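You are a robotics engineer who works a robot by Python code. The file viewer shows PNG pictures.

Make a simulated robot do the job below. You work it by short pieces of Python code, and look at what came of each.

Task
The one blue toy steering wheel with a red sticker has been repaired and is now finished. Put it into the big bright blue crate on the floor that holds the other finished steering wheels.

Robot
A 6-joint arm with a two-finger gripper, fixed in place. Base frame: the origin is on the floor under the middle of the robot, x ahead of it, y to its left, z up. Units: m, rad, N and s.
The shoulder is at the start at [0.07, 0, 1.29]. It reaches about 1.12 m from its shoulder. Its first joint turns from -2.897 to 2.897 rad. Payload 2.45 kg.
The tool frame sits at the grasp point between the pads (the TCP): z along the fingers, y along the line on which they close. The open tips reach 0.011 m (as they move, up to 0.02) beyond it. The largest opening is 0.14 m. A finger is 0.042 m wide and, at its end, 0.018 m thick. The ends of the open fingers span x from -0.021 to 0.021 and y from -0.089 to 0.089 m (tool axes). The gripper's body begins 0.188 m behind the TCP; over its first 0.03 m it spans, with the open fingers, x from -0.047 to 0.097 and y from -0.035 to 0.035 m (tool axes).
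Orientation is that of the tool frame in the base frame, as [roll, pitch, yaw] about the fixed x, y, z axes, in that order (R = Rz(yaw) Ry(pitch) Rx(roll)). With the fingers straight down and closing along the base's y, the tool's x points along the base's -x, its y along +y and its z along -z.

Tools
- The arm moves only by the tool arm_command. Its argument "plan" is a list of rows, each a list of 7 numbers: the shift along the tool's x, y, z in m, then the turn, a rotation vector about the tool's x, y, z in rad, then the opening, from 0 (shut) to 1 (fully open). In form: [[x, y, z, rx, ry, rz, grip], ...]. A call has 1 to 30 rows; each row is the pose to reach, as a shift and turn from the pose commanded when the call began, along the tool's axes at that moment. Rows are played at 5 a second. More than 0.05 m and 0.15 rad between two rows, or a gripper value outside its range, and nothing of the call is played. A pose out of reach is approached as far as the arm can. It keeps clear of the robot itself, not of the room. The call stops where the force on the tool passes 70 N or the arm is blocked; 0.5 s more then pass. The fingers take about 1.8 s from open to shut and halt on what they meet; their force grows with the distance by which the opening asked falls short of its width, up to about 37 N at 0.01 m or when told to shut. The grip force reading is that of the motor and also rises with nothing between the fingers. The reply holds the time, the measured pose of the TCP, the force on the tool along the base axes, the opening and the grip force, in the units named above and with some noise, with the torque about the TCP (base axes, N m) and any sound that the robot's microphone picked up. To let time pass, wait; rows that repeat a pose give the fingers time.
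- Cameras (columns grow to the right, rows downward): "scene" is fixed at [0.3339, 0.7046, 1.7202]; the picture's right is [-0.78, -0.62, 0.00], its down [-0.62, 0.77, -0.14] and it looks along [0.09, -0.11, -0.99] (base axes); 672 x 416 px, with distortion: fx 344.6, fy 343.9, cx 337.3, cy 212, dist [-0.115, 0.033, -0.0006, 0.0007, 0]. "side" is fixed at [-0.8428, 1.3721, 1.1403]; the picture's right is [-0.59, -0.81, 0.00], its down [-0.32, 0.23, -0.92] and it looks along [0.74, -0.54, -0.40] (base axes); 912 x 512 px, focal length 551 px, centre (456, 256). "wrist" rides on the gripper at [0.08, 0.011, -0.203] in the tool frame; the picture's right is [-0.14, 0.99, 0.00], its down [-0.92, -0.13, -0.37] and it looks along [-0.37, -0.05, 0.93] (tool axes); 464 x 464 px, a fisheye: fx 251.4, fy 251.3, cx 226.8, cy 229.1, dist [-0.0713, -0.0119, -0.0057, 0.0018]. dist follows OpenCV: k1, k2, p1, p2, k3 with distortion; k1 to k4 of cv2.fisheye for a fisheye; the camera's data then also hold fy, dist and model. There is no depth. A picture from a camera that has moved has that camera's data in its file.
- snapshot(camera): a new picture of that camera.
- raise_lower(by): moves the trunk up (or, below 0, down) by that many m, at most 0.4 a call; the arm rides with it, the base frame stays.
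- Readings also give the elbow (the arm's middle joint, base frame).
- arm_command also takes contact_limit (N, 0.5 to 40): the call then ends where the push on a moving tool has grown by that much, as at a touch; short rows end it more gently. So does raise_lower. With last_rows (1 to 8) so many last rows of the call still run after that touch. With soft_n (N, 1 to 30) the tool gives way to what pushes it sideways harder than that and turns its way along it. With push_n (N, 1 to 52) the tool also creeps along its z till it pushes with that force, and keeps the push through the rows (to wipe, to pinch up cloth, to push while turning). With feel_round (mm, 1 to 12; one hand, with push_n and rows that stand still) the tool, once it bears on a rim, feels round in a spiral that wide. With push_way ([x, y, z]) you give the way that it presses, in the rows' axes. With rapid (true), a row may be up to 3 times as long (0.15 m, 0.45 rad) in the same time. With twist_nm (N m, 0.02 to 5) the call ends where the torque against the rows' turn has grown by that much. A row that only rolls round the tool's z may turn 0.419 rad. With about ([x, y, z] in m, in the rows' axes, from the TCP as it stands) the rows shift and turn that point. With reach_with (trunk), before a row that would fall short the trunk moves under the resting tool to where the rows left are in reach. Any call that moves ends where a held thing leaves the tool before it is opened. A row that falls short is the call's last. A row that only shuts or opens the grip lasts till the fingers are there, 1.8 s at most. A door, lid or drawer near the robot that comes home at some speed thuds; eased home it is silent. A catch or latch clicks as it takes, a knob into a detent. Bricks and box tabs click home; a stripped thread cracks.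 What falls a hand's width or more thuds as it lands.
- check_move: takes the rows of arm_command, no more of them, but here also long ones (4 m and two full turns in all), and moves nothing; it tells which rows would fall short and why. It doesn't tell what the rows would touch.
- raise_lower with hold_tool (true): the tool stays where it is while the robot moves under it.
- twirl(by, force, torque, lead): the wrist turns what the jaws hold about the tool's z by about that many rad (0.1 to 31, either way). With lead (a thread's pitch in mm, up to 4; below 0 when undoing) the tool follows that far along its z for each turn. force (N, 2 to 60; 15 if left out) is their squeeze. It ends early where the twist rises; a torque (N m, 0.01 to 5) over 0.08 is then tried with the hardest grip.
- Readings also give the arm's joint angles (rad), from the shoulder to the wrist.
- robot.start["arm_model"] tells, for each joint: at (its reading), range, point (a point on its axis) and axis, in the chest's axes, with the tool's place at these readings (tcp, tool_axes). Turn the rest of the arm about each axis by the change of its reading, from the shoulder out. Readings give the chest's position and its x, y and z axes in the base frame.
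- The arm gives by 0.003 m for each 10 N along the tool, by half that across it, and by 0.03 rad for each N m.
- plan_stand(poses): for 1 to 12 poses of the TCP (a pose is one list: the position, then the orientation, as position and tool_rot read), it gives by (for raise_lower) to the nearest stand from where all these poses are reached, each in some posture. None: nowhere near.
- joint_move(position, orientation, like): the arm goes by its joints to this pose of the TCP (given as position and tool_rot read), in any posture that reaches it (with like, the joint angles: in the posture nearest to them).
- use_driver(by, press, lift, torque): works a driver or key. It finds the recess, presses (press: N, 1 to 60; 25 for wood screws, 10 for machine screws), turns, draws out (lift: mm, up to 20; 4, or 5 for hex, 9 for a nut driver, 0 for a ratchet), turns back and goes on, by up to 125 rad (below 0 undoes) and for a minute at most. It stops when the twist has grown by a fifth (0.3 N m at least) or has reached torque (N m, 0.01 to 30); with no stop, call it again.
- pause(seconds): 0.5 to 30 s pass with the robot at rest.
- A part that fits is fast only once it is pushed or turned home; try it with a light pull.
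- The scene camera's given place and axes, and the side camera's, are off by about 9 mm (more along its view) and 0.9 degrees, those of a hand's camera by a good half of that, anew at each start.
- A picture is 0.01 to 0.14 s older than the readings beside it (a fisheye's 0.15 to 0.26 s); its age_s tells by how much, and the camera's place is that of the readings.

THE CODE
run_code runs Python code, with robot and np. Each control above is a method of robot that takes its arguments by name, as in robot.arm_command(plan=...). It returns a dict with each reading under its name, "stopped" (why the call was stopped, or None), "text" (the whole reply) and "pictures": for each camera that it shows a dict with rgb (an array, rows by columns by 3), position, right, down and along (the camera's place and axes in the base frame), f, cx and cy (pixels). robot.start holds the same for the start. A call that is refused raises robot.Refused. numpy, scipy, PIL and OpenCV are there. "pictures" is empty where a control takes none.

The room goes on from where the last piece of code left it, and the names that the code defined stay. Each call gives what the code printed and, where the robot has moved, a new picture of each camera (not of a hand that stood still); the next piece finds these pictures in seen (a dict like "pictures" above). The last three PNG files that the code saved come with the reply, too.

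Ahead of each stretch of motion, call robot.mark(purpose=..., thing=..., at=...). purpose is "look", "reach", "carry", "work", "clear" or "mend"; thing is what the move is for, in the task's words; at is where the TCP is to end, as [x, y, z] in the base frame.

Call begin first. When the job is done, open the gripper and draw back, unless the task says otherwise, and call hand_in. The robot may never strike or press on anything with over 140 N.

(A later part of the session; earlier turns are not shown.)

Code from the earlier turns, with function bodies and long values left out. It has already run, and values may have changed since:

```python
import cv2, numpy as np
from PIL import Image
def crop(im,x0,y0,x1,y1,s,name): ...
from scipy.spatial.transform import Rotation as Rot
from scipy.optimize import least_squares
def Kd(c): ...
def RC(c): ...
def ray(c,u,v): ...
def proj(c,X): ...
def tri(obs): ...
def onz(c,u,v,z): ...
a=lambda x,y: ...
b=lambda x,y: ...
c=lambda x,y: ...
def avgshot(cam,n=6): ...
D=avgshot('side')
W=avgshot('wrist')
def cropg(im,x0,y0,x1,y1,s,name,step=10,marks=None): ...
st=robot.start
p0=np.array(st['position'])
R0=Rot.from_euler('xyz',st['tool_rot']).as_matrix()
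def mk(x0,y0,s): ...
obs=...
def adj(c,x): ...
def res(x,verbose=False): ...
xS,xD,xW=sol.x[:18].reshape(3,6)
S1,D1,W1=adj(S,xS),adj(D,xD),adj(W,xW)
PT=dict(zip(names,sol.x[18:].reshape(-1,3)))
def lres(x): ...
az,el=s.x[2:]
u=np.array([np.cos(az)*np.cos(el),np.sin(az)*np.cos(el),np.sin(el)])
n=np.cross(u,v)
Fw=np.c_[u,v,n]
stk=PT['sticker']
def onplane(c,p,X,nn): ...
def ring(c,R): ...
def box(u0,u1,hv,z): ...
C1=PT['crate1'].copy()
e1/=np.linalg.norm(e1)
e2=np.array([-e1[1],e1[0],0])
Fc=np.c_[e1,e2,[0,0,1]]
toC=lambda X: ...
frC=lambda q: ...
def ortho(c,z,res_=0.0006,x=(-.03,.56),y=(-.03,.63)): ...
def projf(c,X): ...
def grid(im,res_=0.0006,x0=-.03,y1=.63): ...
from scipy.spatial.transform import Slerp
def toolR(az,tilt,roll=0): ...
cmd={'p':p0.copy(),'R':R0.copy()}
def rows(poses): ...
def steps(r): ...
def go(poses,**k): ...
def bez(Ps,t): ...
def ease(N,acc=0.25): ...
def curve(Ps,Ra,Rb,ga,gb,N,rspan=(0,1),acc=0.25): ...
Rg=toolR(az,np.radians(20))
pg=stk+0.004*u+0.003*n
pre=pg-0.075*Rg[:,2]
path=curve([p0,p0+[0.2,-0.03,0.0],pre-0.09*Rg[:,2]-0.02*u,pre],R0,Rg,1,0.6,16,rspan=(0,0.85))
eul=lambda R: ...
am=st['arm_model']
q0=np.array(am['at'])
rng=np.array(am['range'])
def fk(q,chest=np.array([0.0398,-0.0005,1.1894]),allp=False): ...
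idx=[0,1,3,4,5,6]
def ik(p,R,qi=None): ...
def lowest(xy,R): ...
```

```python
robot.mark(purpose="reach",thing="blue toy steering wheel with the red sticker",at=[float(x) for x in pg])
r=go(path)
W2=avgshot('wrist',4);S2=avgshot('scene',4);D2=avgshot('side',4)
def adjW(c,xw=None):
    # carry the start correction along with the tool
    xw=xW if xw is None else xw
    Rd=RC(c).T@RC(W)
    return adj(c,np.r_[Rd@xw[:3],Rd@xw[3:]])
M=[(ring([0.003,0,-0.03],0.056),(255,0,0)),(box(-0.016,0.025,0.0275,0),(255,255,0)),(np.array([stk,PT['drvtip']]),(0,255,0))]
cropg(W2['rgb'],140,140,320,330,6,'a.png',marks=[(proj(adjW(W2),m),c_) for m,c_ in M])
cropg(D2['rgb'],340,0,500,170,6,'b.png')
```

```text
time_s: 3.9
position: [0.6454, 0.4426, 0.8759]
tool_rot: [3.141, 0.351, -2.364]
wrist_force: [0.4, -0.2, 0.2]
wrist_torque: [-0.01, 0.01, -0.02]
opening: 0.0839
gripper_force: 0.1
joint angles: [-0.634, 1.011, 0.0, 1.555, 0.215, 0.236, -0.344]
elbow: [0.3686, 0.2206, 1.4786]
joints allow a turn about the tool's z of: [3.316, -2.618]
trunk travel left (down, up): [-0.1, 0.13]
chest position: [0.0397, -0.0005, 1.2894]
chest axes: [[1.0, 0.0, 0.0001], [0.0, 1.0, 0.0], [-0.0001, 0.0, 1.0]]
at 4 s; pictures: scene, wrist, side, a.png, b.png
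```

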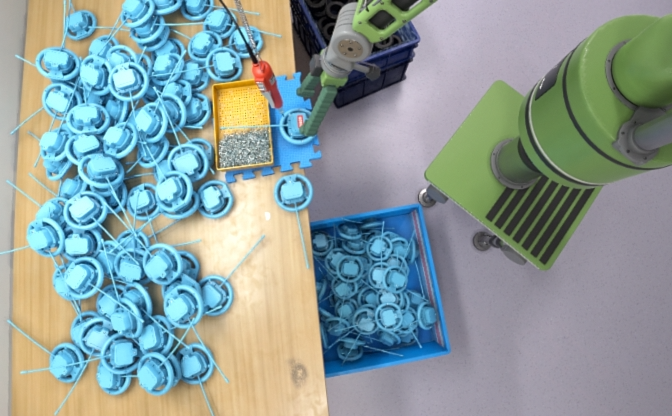

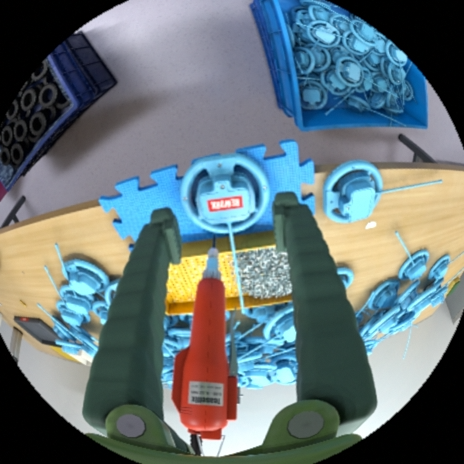

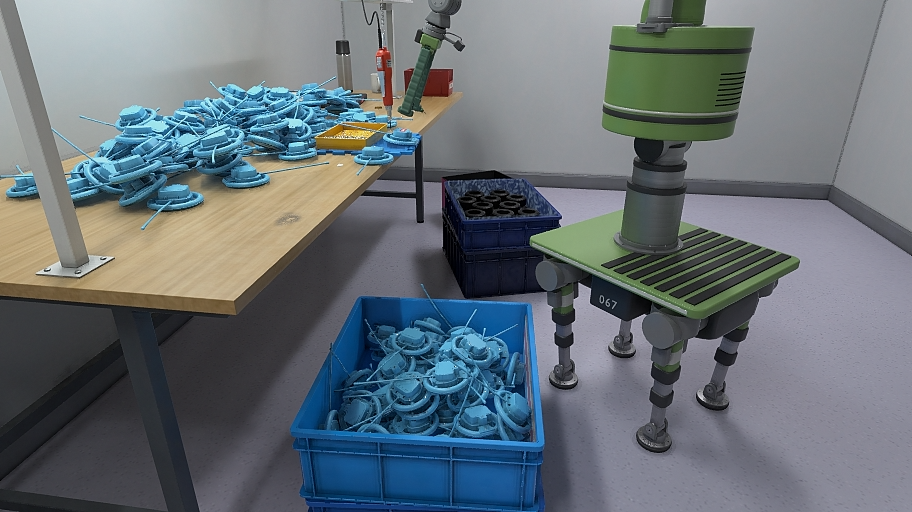

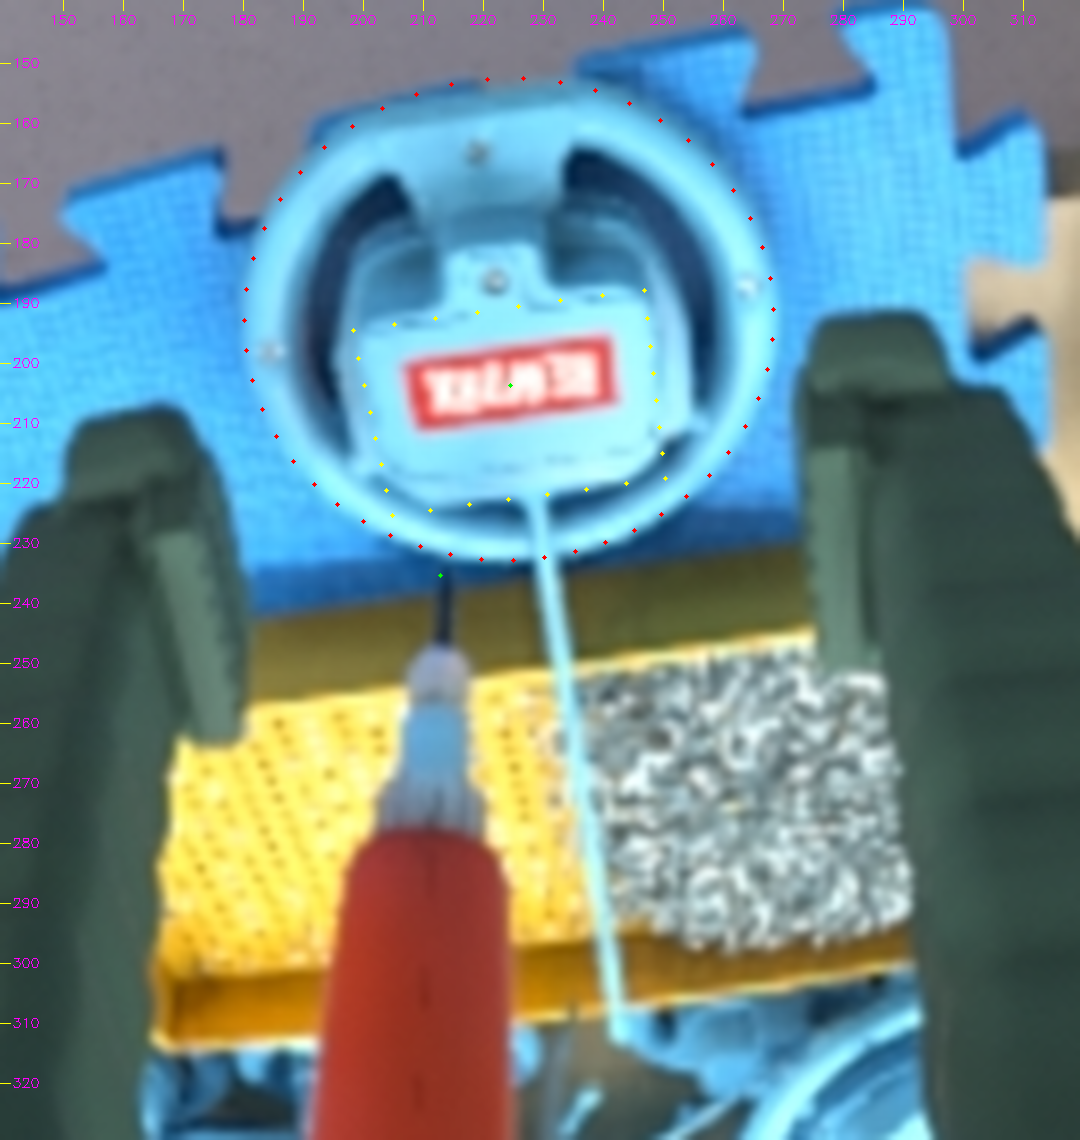

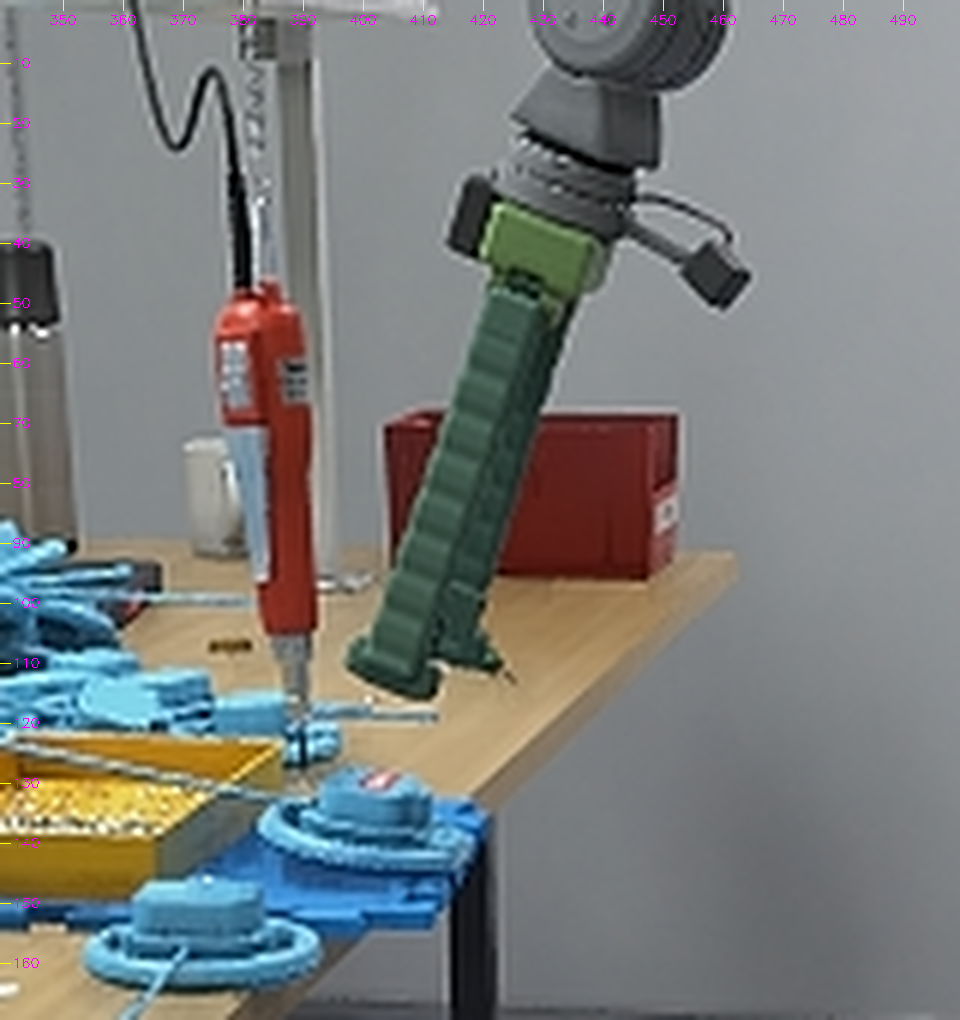

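```python
pm=np.array(r['position']);Rm=Rot.from_euler('xyz',r['tool_rot']).as_matrix()
def tipsT(z,ys=(-.06,-.042,.042,.06)): return pm+np.array([[x,y,z] for x in(-.021,.021) for y in ys])@Rm.T
D2a=adj(D2,xD);S2a=adj(S2,xS)
cropg(D2['rgb'],385,85,435,125,20,'a.png',marks=[(proj(D2a,tipsT(.018)),(255,0,0)),(proj(D2a,tipsT(0)),(255,255,0))])
cropg(S2['rgb'],280,60,340,150,12,'b.png',marks=[(proj(S2a,tipsT(.018)),(255,0,0))])
cropg(W2['rgb'],140,180,320,280,6,'c.png',marks=[(proj(adjW(W2),tipsT(.018)),(255,0,0))])
w3=mk(140,140,6)
print(tri([(S1,obs['sticker']['S']),(D1,obs['sticker']['D']),(adjW(W2),w3(512,384))]))
print('tip',tri([(S1,obs['anttip']['S']),(adjW(W2),w3(621,1040)),(W1,obs['anttip']['W'])]))
```

```text
(array([0.6619, 0.4594, 0.8029]), [array([-0.1,  0.2]), array([0.2, 0. ]), array([-0.2,  0.2])])
tip (array([0.8207, 0.6162, 0.8192]), [array([ 0.6, -0.2]), array([-0.8, -0.6]), array([1. , 0.2])])
at 4 s; pictures: a.png, b.png, c.png
```

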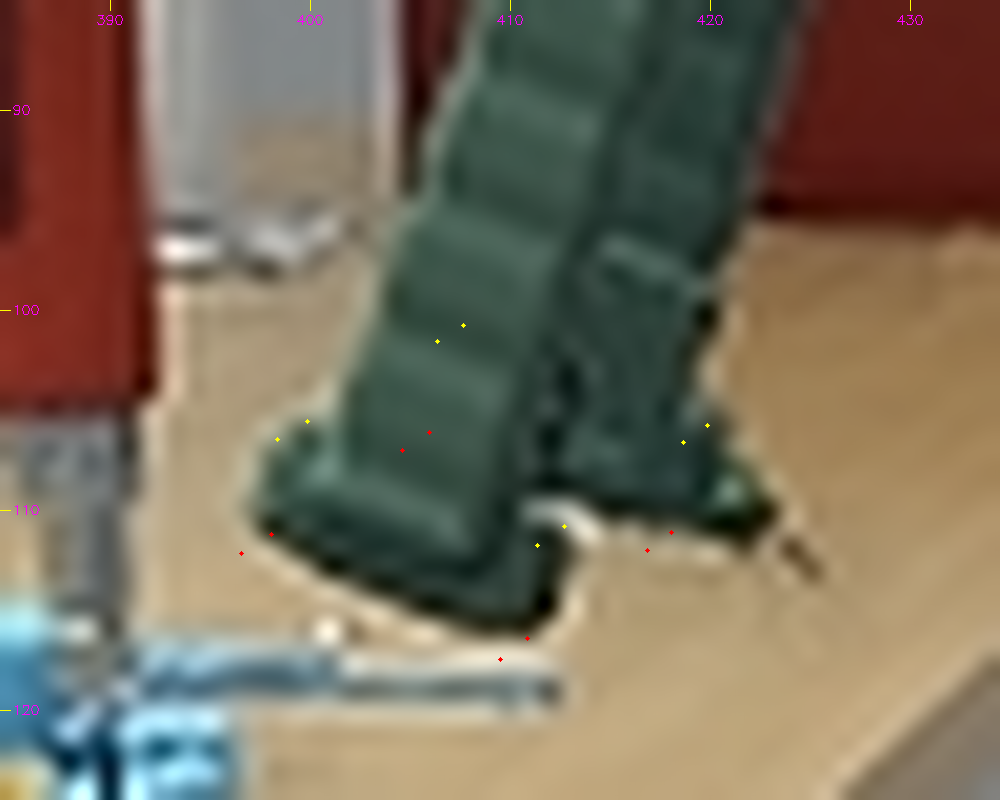

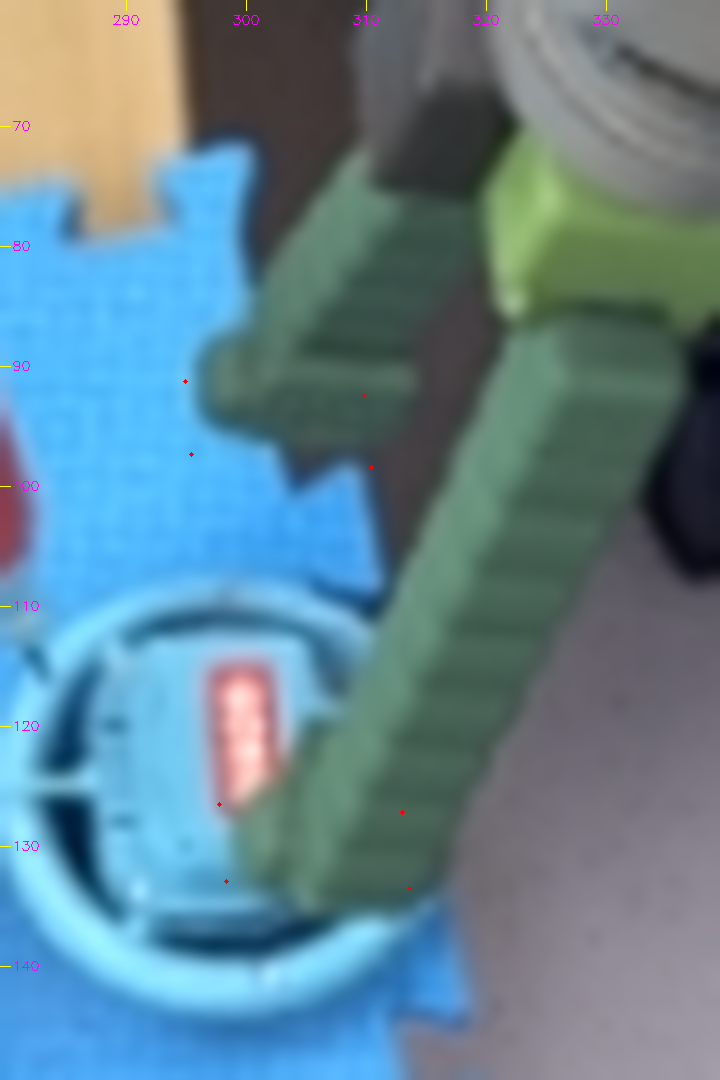

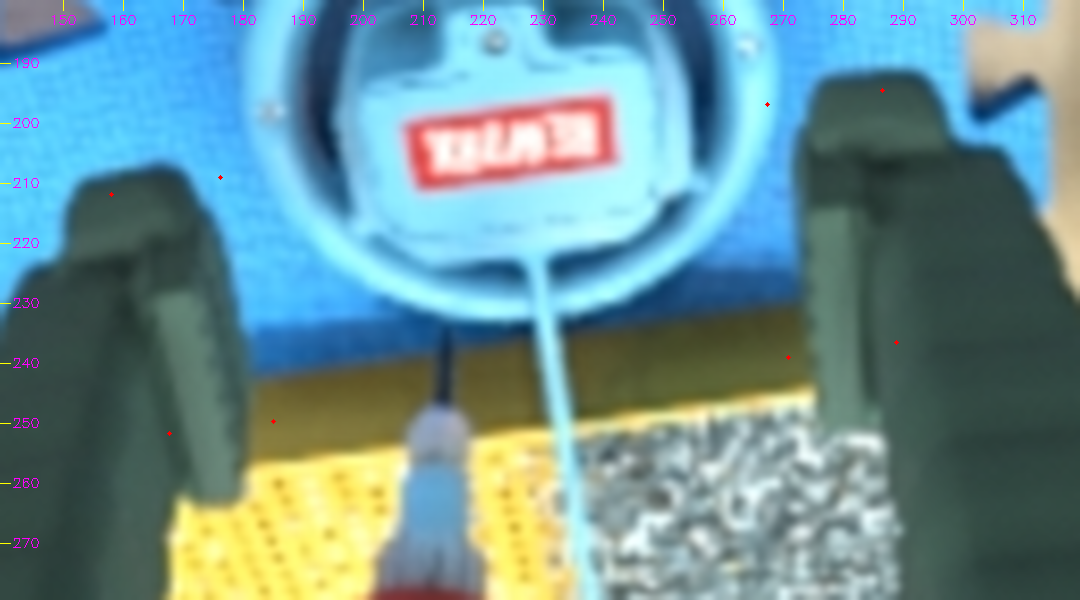

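```python
pg=stk+0.005*u+0.0025*n
path=curve([cmd['p'],pg],Rg,Rg,0.6,0.54,7,acc=0.4)
path+=[(pg,Rg,0.54),(pg,Rg,0.3),(pg,Rg,0.3)]
r=go(path)
W3=avgshot('wrist',3);D3=avgshot('side',3)
cropg(W3['rgb'],140,150,320,330,6,'a.png')
cropg(D3['rgb'],365,95,435,160,14,'b.png')
```

```text
time_s: 7.0
position: [0.6644, 0.46, 0.8065]
tool_rot: [-3.139, 0.349, -2.362]
wrist_force: [0.8, -0.6, 2.5]
mean force: [0.12, -0.17, 0.77]
wrist_torque: [-0.09, 0.0, 0.07]
opening: 0.0584
gripper_force: 37.1
joint angles: [-0.641, 1.19, 0.0, 1.377, 0.195, 0.234, -0.321]
elbow: [0.3906, 0.243, 1.4061]
joints allow a turn about the tool's z of: [3.316, -2.618]
trunk travel left (down, up): [-0.1, 0.13]
chest position: [0.0397, -0.0006, 1.2894]
chest axes: [[1.0, 0.0, 0.0], [0.0, 1.0, 0.0001], [0.0, -0.0001, 1.0]]
at 8 s; pictures: scene, wrist, side, a.png, b.png
```

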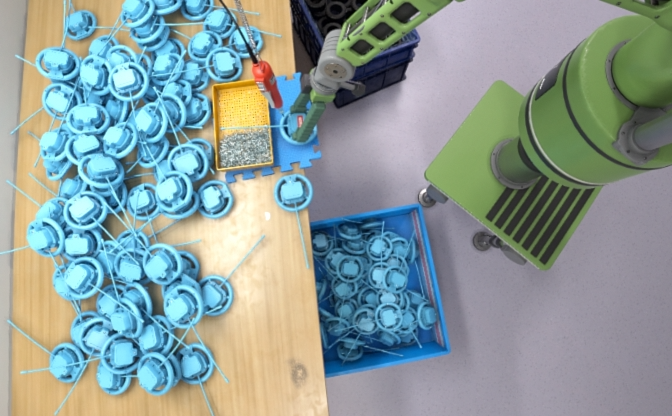

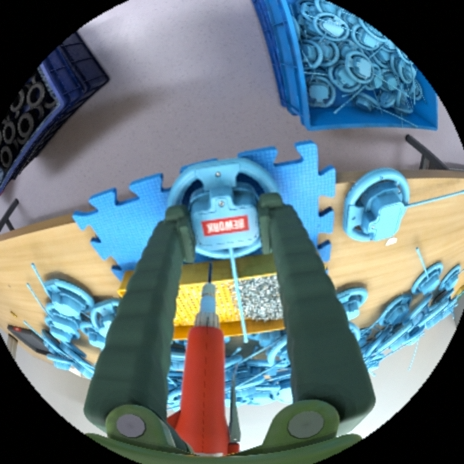

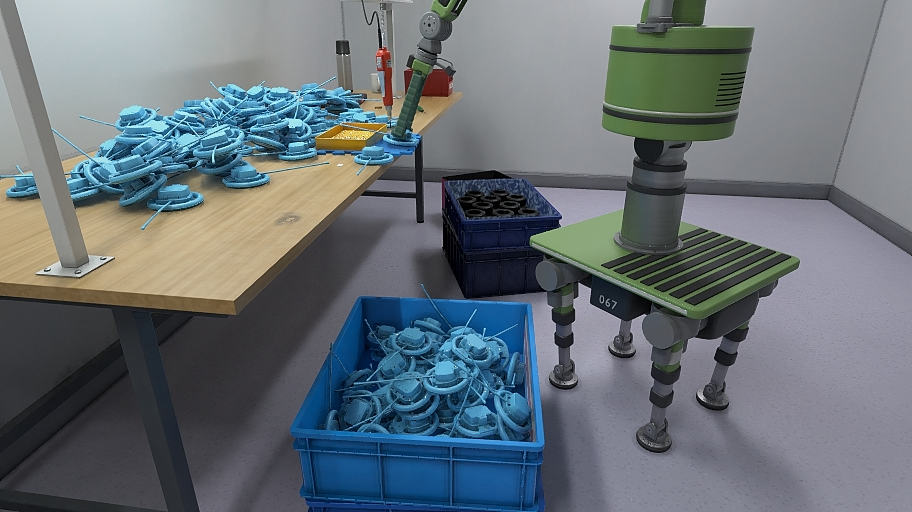

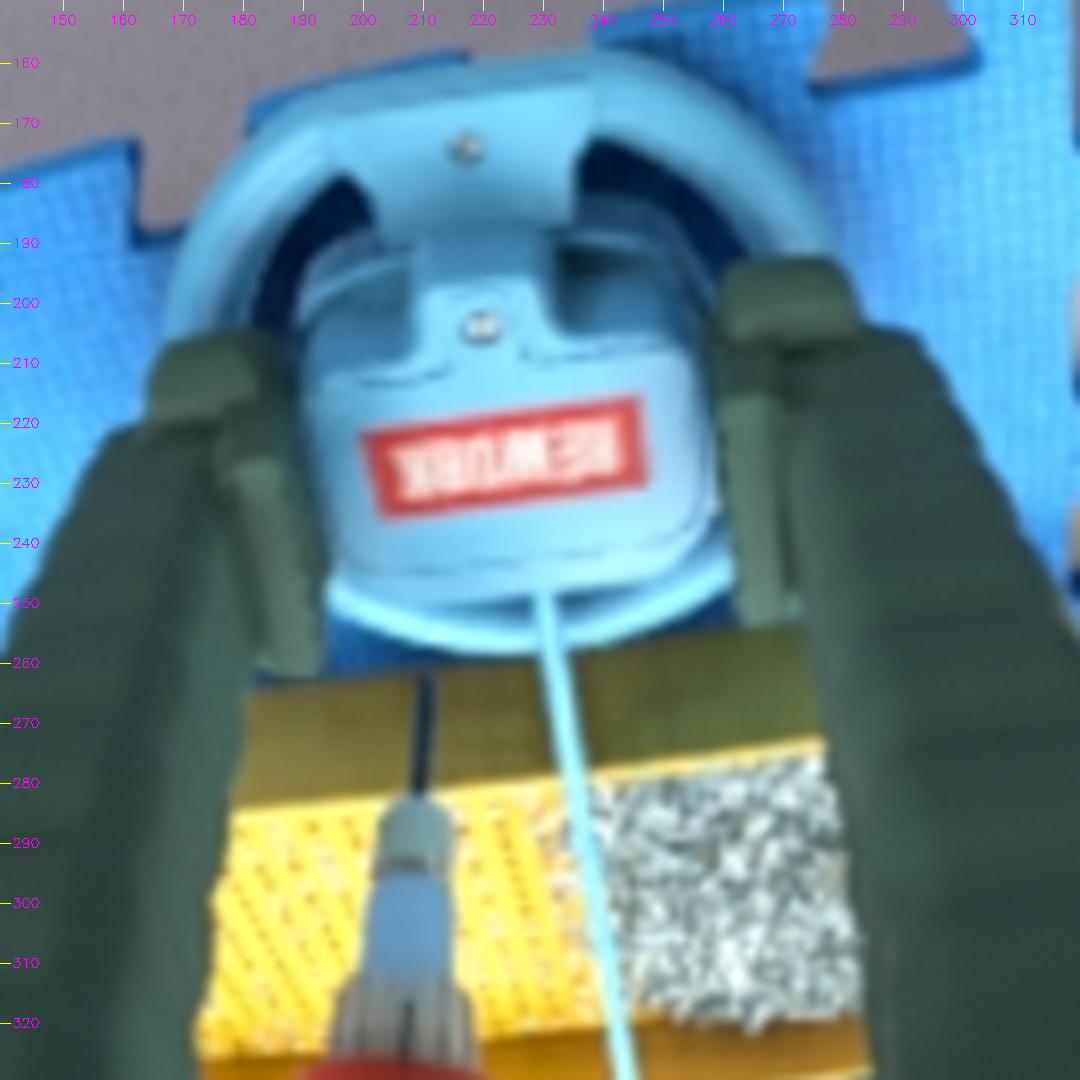

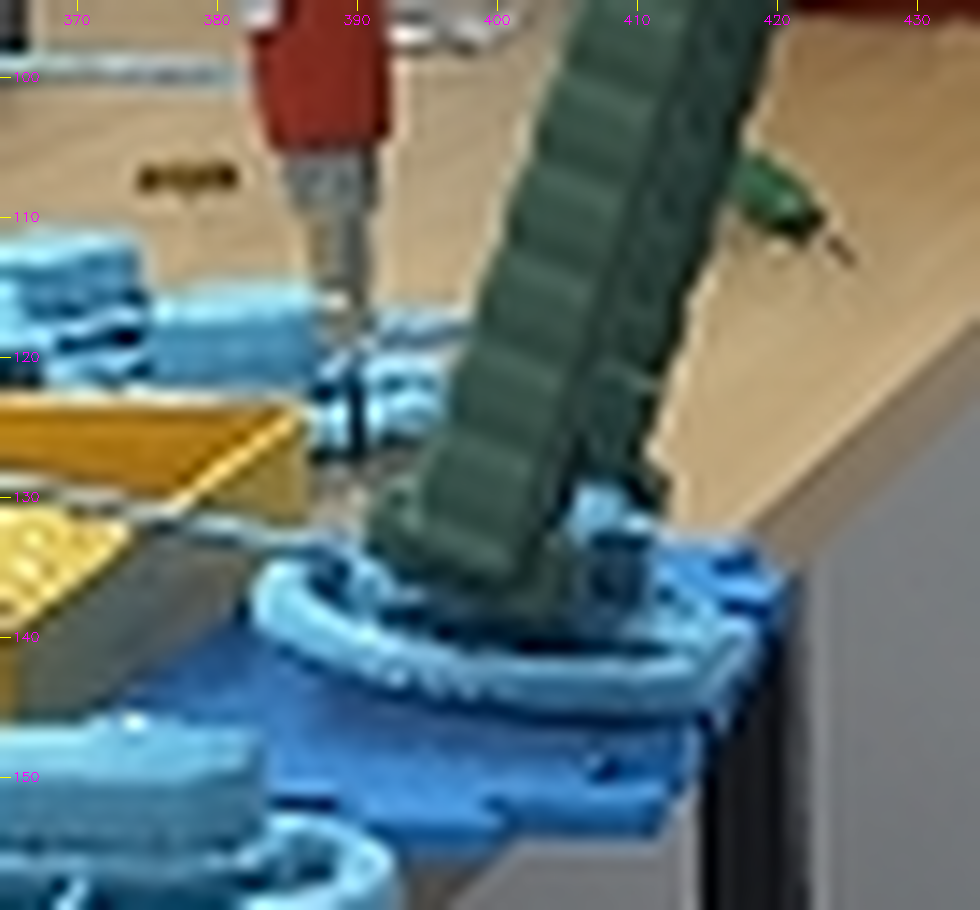

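```python
from scipy.interpolate import CubicSpline
pm=np.array(r['position']);Rm=Rot.from_euler('xyz',r['tool_rot']).as_matrix()
tt=np.linspace(0,2*np.pi,60)
ringT=(np.vstack([ring([0.003,0,-0.031],0.05)])-pm)@Rm      # tube centre line, tube radius 0.0065
antT=(np.linspace(stk+Fw@[0.03,0,-0.021],[0.822,0.616,0.817],40)-pm)@Rm
def spline(Wp,sgrid):
    Wp=np.array(Wp);d=np.r_[0,np.cumsum(np.sqrt(np.linalg.norm(np.diff(Wp,axis=0),axis=1)))]
    cs_=CubicSpline(d,Wp,bc_type='natural');T=np.linspace(0,d[-1],2000);Q=cs_(T)
    L=np.r_[0,np.cumsum(np.linalg.norm(np.diff(Q,axis=0),axis=1))]
    return np.array([cs_(np.interp(s*L[-1],L,T)) for s in sgrid]),L[-1]
g=toC(cmd['p']);print(g)
Wp=[cmd['p'],frC(g+[-0.008,0.002,0.006]),frC(g+[-0.035,0.009,0.019]),frC((0.30,-0.18,0.855)),frC((0.19,-0.02,0.835)),frC((0.155,0.075,0.73)),frC((0.17,0.105,0.62))]
w=np.array([.004,.008,.013,.02,.028,.036]+[.042]*11+[.036,.026,.016,.006]);sg=np.cumsum(w)/w.sum()
Q,L=spline(Wp,sg);print(L,w.sum())
Rh=toolR(np.radians(66),np.radians(20));sl=Slerp([0,1],Rot.from_matrix([Rg,Rh]))
path=[(q,sl(float(np.clip((s-0.15)/0.75,0,1))).as_matrix(),0.3) for q,s in zip(Q,sg)]
dt=PT['drvtip']
def drvdist(X):
    h=X[:,2]-dt[2];rad=np.where(h<0.025,0.003,np.where(h<0.065,0.011,0.022))
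    dxy=np.maximum(np.linalg.norm(X[:,:2]-dt[:2],axis=1)-rad,0);return np.hypot(dxy,np.minimum(h,0)).min()
def tabdist(X):
    c_=toC(X);ed=0.433+0.075*c_[:,1];return np.hypot(np.maximum(ed-c_[:,0],0),np.maximum(np.abs(c_[:,2]-0.73)-0.02,0)).min()
for p,R,_ in path:
    A=p+antT@R.T;B=p+ringT@R.T
    print(toC(p).round(3),'drv ring %.3f rod %.3f'%(drvdist(B)-.0065,drvdist(A)-.002),'table ring %.3f rod %.3f'%(tabdist(B)-.0065,tabdist(A)),'tip',toC(A[-1]).round(3))
print(steps(rows(path)));print(robot.check_move(plan=rows(path))['text'])
```

```text
[ 0.41576924 -0.23970264  0.80584394]
0.60559799143252 0.6550000000000001
[ 0.413 -0.239  0.808] drv ring 0.015 rod 0.021 table ring 0.017 rod 0.039 tip [ 0.634 -0.255  0.819]
[ 0.407 -0.238  0.812] drv ring 0.010 rod 0.020 table ring 0.022 rod 0.043 tip [ 0.628 -0.254  0.823]
[ 0.397 -0.235  0.818] drv ring 0.008 rod 0.020 table ring 0.029 rod 0.048 tip [ 0.618 -0.252  0.828]
[ 0.38  -0.231  0.825] drv ring 0.019 rod 0.024 table ring 0.039 rod 0.056 tip [ 0.601 -0.247  0.836]
[ 0.358 -0.221  0.835] drv ring 0.043 rod 0.025 table ring 0.052 rod 0.069 tip [ 0.579 -0.238  0.845]
[ 0.331 -0.205  0.846] drv ring 0.074 rod 0.038 table ring 0.070 rod 0.084 tip [ 0.552 -0.22   0.856]
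[ 0.302 -0.182  0.855] drv ring 0.103 rod 0.064 table ring 0.094 rod 0.097 tip [ 0.523 -0.189  0.865]
[ 0.276 -0.153  0.859] drv ring 0.140 rod 0.091 table ring 0.117 rod 0.106 tip [ 0.497 -0.154  0.87 ]
[ 0.252 -0.123  0.86 ] drv ring 0.177 rod 0.124 table ring 0.137 rod 0.111 tip [ 0.474 -0.116  0.87 ]
[ 0.23  -0.09   0.857] drv ring 0.214 rod 0.174 table ring 0.156 rod 0.112 tip [ 0.452 -0.077  0.867]
[ 0.211 -0.058  0.85 ] drv ring 0.258 rod 0.215 table ring 0.173 rod 0.109 tip [ 0.431 -0.037  0.86 ]
[ 0.193 -0.026  0.838] drv ring 0.293 rod 0.256 table ring 0.187 rod 0.100 tip [0.413 0.002 0.848]
[0.178 0.005 0.819] drv ring 0.325 rod 0.296 table ring 0.199 rod 0.089 tip [0.397 0.039 0.83 ]
[0.166 0.032 0.794] drv ring 0.355 rod 0.340 table ring 0.209 rod 0.078 tip [0.384 0.074 0.805]
[0.158 0.056 0.765] drv ring 0.382 rod 0.373 table ring 0.218 rod 0.071 tip [0.375 0.104 0.775]
[0.155 0.075 0.731] drv ring 0.405 rod 0.403 table ring 0.222 rod 0.073 tip [0.37  0.13  0.741]
[0.157 0.088 0.695] drv ring 0.424 rod 0.429 table ring 0.225 rod 0.075 tip [0.37  0.15  0.705]
[0.161 0.097 0.663] drv ring 0.439 rod 0.447 table ring 0.229 rod 0.080 tip [0.374 0.161 0.673]
[0.166 0.101 0.64 ] drv ring 0.449 rod 0.458 table ring 0.234 rod 0.090 tip [0.378 0.166 0.65 ]
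[0.169 0.104 0.625] drv ring 0.456 rod 0.464 table ring 0.237 rod 0.098 tip [0.381 0.169 0.636]
[0.17  0.105 0.62 ] drv ring 0.458 rod 0.467 table ring 0.239 rod 0.102 tip [0.382 0.17  0.631]
(array([0.004, 0.007, 0.012, 0.018, 0.026, 0.033, 0.039, 0.039, 0.039,
       0.039, 0.039, 0.039, 0.039, 0.039, 0.039, 0.039, 0.039, 0.033,
       0.024, 0.015, 0.006]), array([0.   , 0.   , 0.   , 0.   , 0.   , 0.008, 0.032, 0.032, 0.032,
       0.032, 0.032, 0.032, 0.032, 0.032, 0.032, 0.032, 0.032, 0.014,
       0.   , 0.   , 0.   ]))
would fall short: row 10, 11, 12, 13, 14, 15, 16, 17, 18, 19, 20, 21 (row 10: joint 4 at its end (1 is at the shoulder); short by 0.033 m and 0.017 rad; another posture of the arm reaches the last pose; with reach_with the robot looks for a place from which the rows are in reach)
at 9 s; pictures: scene, wrist, side
```

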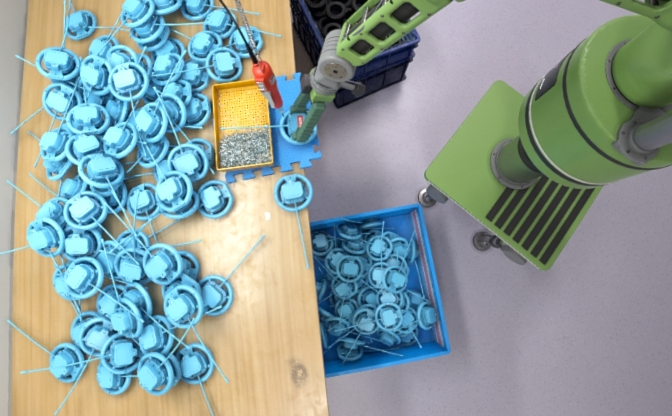

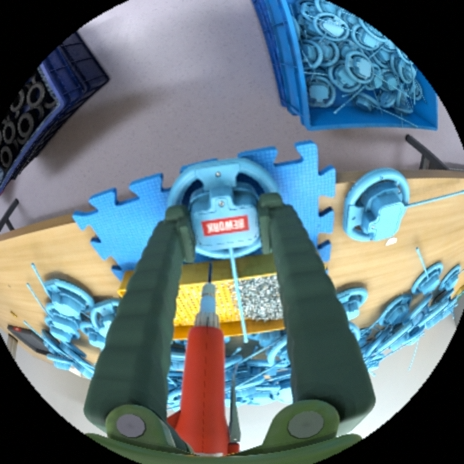

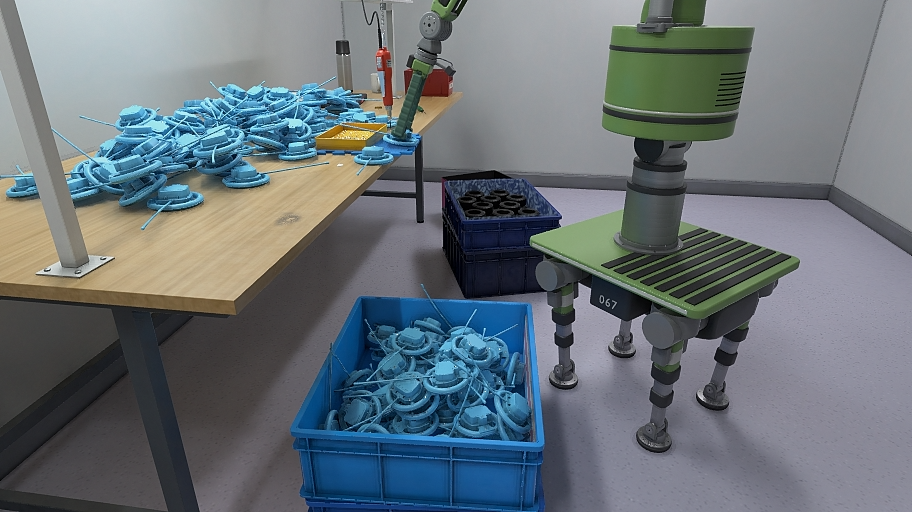

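```python
CH=np.array([0.0398,-0.0005,1.2894])
def solve_q5(p,q5,chest,q4=0.,qi=None):
    def f(x):
        q=np.array([x[0],x[1],0,x[2],q4,q5,0]);return fk(q,chest)[0]-p
    s=least_squares(f,[-np.arctan2(p[1],p[0]-.07),1.3,1.4] if qi is None else qi[[0,1,3]]);x=s.x
    q=np.array([x[0],x[1],0,x[2],q4,q5,0]);R=fk(q,chest)[1];h=np.array([p[0]-.07,p[1],0]);h/=np.linalg.norm(h)
    return q,np.degrees(np.arctan2(R[:,2]@h,-R[2,2])),np.sqrt(2*s.cost)
for p,R,_ in path[::2]:
    q,t,e=solve_q5(p,0.2,CH);print(toC(p).round(3),'r %.3f az %.1f'%(np.hypot(p[0]-.07,p[1]),np.degrees(np.arctan2(p[1],p[0]-.07))),q.round(2),round(t,1))
print()
for c_ in[(0.17,0.105,0.52),(0.2,0.11,0.45),(0.24,0.11,0.40),(0.25,0.11,0.35),(0.25,0.11,0.32),(0.22,0.12,0.33),(0.2,0.13,0.33)]:
    p=frC(c_)
    for q5 in(0.2,0.1):
        q,t,e=solve_q5(p,q5,CH-[0,0,.1]);print(c_,q.round(3),round(t,1),round(e,4))
```

```text
[ 0.413 -0.239  0.808] r 0.751 az 37.8 [-0.66  1.18  0.    1.4   0.    0.2   0.  ] 20.7
[ 0.397 -0.235  0.818] r 0.734 az 37.9 [-0.66  1.14  0.    1.46  0.    0.2   0.  ] 19.6
[ 0.358 -0.221  0.835] r 0.694 az 38.4 [-0.67  1.06  0.    1.59  0.    0.2   0.  ] 17.1
[ 0.302 -0.182  0.855] r 0.631 az 41.0 [-0.72  0.95  0.    1.76  0.    0.2   0.  ] 13.2
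[ 0.252 -0.123  0.86 ] r 0.576 az 46.1 [-0.8   0.89  0.    1.88  0.    0.2   0.  ] 9.5
[ 0.211 -0.058  0.85 ] r 0.535 az 52.8 [-0.92  0.88  0.    1.95  0.    0.2   0.  ] 6.1
[0.178 0.005 0.819] r 0.510 az 60.1 [-1.05  0.94  0.    1.95  0.    0.2   0.  ] 2.9
[0.158 0.056 0.765] r 0.504 az 66.2 [-1.16  1.07  0.    1.86  0.    0.2   0.  ] 0.3
[0.157 0.088 0.695] r 0.513 az 69.7 [-1.22  1.25  0.    1.71  0.    0.2   0.  ] -0.7
[0.166 0.101 0.64 ] r 0.526 az 70.7 [-1.23  1.38  0.    1.57  0.    0.2   0.  ] -0.4
[0.17  0.105 0.62 ] r 0.531 az 70.9 [-1.24  1.43  0.    1.51  0.    0.2   0.  ] -0.1

(0.17, 0.105, 0.52) [-1.237  1.429  0.     1.514  0.     0.2    0.   ] -0.1 0.0
(0.17, 0.105, 0.52) [-1.237  1.418  0.     1.571  0.     0.1    0.   ] 3.0 0.0
(0.2, 0.11, 0.45) [-1.226  1.612  0.     1.283  0.     0.2    0.   ] 2.7 0.0
(0.2, 0.11, 0.45) [-1.226  1.601  0.     1.341  0.     0.1    0.   ] 5.7 0.0
(0.24, 0.11, 0.4) [-1.202  1.767  0.     1.052  0.     0.2    0.   ] 7.0 0.0
(0.24, 0.11, 0.4) [-1.202  1.754  0.     1.114  0.     0.1    0.   ] 9.9 0.0
(0.25, 0.11, 0.35) [-1.196  1.923  0.     0.846  0.     0.2    0.   ] 9.9 0.0
(0.25, 0.11, 0.35) [-1.196  1.908  0.     0.913  0.     0.1    0.   ] 12.7 0.0
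(0.25, 0.11, 0.32) [-1.196  2.025  0.     0.713  0.     0.2    0.   ] 11.7 0.0
(0.25, 0.11, 0.32) [-1.196  2.008  0.     0.783  0.     0.1    0.   ] 14.3 0.0
(0.22, 0.12, 0.33) [-1.229  1.961  0.     0.835  0.     0.2    0.   ] 8.4 0.0
(0.22, 0.12, 0.33) [-1.229  1.946  0.     0.902  0.     0.1    0.   ] 11.1 0.0
(0.2, 0.13, 0.33) [-1.259  1.946  0.     0.876  0.     0.2    0.   ] 6.8 0.0
(0.2, 0.13, 0.33) [-1.259  1.932  0.     0.942  0.     0.1    0.   ] 9.7 0.0
at 9 s; pictures: none, as the robot has not moved
```

```python
def oriented(p,heading,q5,q4,chest):
    q,t,e=solve_q5(p,q5,chest,q4);z=fk(q,chest)[1][:,2]
    h=np.array([np.cos(heading),np.sin(heading),0]);y=np.cross(h,z);y/=np.linalg.norm(y)
    return np.c_[np.cross(y,z),y,z]
print(oriented(cmd['p'],az,0.234,0.195,CH).round(3),Rg.round(3))
Wp=[cmd['p'],frC(g+[-0.009,0.002,0.006]),frC(g+[-0.037,0.009,0.019]),frC((0.295,-0.185,0.865)),frC((0.18,-0.035,0.865)),frC((0.145,0.065,0.765)),frC((0.175,0.105,0.62))]
w=np.array([.004,.008,.013,.02,.028,.036]+[.042]*11+[.036,.026,.016,.006]);sg=np.cumsum(w)/w.sum()
Q,L=spline(Wp,sg);print(L)
sm=lambda x:(lambda t:t*t*(3-2*t))(float(np.clip(x,0,1)))
path=[]
for q,s in zip(Q,sg):
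    Rq=oriented(q,az+(np.radians(66)-az)*sm((s-.25)/.75),0.234-0.02*s,0.195*(1-sm(s/.6)),CH)
    Rq=Slerp([0,1],Rot.from_matrix([Rg,Rq]))(sm((s-0.03)/0.2)).as_matrix()
    path.append((q,Rq,0.3))
nb=np.array([*onz(S1,292.5,190,0.79)[:2],0.79]);print('neighbour',toC(nb))
def nbdist(X): return np.hypot(np.maximum(np.linalg.norm(X[:,:2]-nb[:2],axis=1)-0.058,0),np.maximum(X[:,2]-0.795,0)).min()
for p,R,_ in path:
    A=p+antT@R.T;B=p+ringT@R.T
    print(toC(p).round(3),'drv %.3f %.3f'%(drvdist(B)-.0065,drvdist(A)-.002),'table %.3f %.3f'%(tabdist(B)-.0065,tabdist(A)),'nb %.3f'%nbdist(np.vstack([A,B])),'tip',toC(A[-1]).round(3))
print(steps(rows(path)));print(robot.check_move(plan=rows(path))['text'])
```

```text
[[-0.666 -0.704  0.247]
 [-0.662  0.71   0.24 ]
 [-0.344 -0.003 -0.939]] [[-0.667 -0.704  0.243]
 [-0.662  0.71   0.241]
 [-0.342  0.    -0.94 ]]
0.6442161071084801
neighbour [ 0.46409921 -0.04883389  0.79      ]
[ 0.413 -0.239  0.808] drv 0.015 0.021 table 0.017 0.039 nb 0.087 tip [ 0.634 -0.255  0.819]
[ 0.406 -0.238  0.812] drv 0.010 0.020 table 0.022 0.043 nb 0.087 tip [ 0.627 -0.254  0.823]
[ 0.395 -0.235  0.818] drv 0.009 0.020 table 0.029 0.048 nb 0.088 tip [ 0.616 -0.251  0.828]
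[ 0.377 -0.23   0.826] drv 0.022 0.024 table 0.040 0.056 nb 0.090 tip [ 0.599 -0.247  0.835]
[ 0.354 -0.222  0.837] drv 0.047 0.023 table 0.054 0.071 nb 0.095 tip [ 0.575 -0.238  0.843]
[ 0.325 -0.207  0.852] drv 0.080 0.035 table 0.076 0.085 nb 0.103 tip [ 0.547 -0.223  0.846]
[ 0.294 -0.184  0.865] drv 0.112 0.055 table 0.104 0.094 nb 0.102 tip [ 0.514 -0.2    0.846]
[ 0.265 -0.156  0.874] drv 0.152 0.082 table 0.132 0.098 nb 0.082 tip [ 0.485 -0.171  0.848]
[ 0.239 -0.124  0.878] drv 0.192 0.116 table 0.158 0.095 nb 0.058 tip [ 0.458 -0.135  0.845]
[ 0.215 -0.091  0.878] drv 0.232 0.157 table 0.181 0.088 nb 0.043 tip [ 0.433 -0.096  0.838]
[ 0.192 -0.057  0.872] drv 0.271 0.209 table 0.200 0.078 nb 0.031 tip [ 0.41  -0.053  0.826]
[ 0.173 -0.022  0.859] drv 0.316 0.258 table 0.217 0.071 nb 0.029 tip [ 0.388 -0.01   0.806]
[0.158 0.009 0.838] drv 0.349 0.304 table 0.229 0.070 nb 0.065 tip [0.371 0.032 0.778]
[0.149 0.037 0.809] drv 0.377 0.347 table 0.238 0.080 nb 0.100 tip [0.359 0.069 0.744]
[0.145 0.06  0.775] drv 0.400 0.387 table 0.243 0.089 nb 0.129 tip [0.352 0.101 0.706]
[0.147 0.077 0.737] drv 0.418 0.421 table 0.243 0.101 nb 0.150 tip [0.352 0.126 0.666]
[0.154 0.089 0.698] drv 0.433 0.448 table 0.243 0.120 nb 0.163 tip [0.357 0.144 0.627]
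[0.162 0.097 0.665] drv 0.445 0.467 table 0.245 0.140 nb 0.170 tip [0.365 0.156 0.595]
[0.169 0.101 0.64 ] drv 0.454 0.480 table 0.248 0.156 nb 0.173 tip [0.371 0.162 0.572]
[0.173 0.104 0.626] drv 0.460 0.487 table 0.251 0.167 nb 0.174 tip [0.376 0.166 0.559]
[0.175 0.105 0.62 ] drv 0.462 0.490 table 0.253 0.171 nb 0.174 tip [0.378 0.167 0.554]
(array([0.004, 0.008, 0.013, 0.02 , 0.028, 0.035, 0.041, 0.041, 0.041,
       0.041, 0.041, 0.041, 0.041, 0.041, 0.041, 0.041, 0.041, 0.035,
       0.026, 0.016, 0.006]), array([0.   , 0.   , 0.   , 0.004, 0.021, 0.051, 0.058, 0.033, 0.036,
       0.042, 0.049, 0.054, 0.056, 0.054, 0.049, 0.041, 0.032, 0.02 ,
       0.011, 0.006, 0.002]))
every row is in reach
at 9 s; pictures: scene, wrist, side
```

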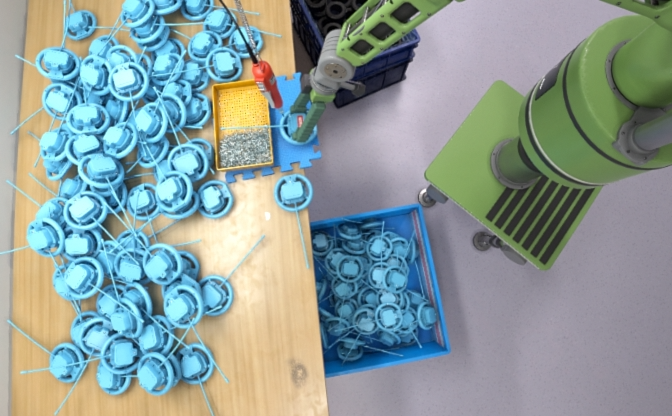

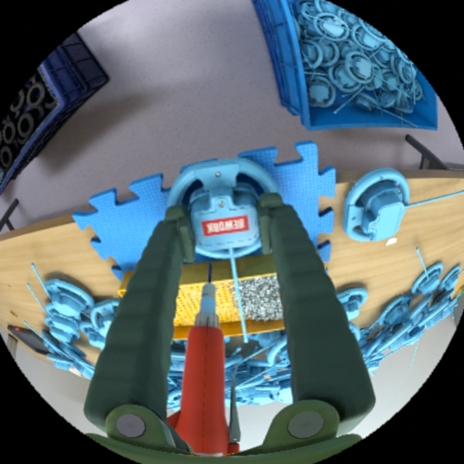

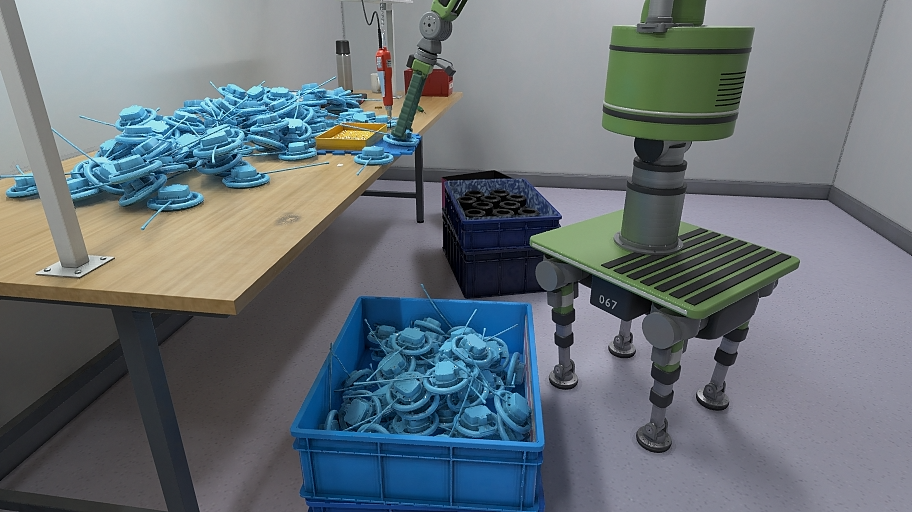

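```python
robot.mark(purpose="carry",thing="blue toy steering wheel with the red sticker, into the big bright blue crate",at=[float(x) for x in frC((0.24,0.115,0.325))])
r=go(path)
W4=avgshot('wrist',5);S4=avgshot('scene',3);D4=avgshot('side',3)
cropg(W4['rgb'],90,70,390,370,4,'a.png',step=20)
cropg(D4['rgb'],370,170,540,420,4,'b.png',step=20)
```

```text
time_s: 13.7
position: [0.2447, 0.5074, 0.6207]
tool_rot: [-3.14, -0.004, -1.997]
wrist_force: [0.6, -0.7, -0.5]
wrist_torque: [0.03, 0.0, -0.01]
opening: 0.0581
gripper_force: 37.0
joint angles: [-1.237, 1.435, 0.0, 1.494, -0.007, 0.216, 0.098]
elbow: [0.2063, 0.3937, 1.3048]
joints allow a turn about the tool's z of: [2.967, -3.142]
trunk travel left (down, up): [-0.1, 0.13]
chest position: [0.0396, -0.0003, 1.2894]
chest axes: [[1.0, 0.0, 0.0001], [0.0, 1.0, -0.0001], [-0.0001, 0.0001, 1.0]]
at 14 s; pictures: scene, wrist, side, a.png, b.png
```

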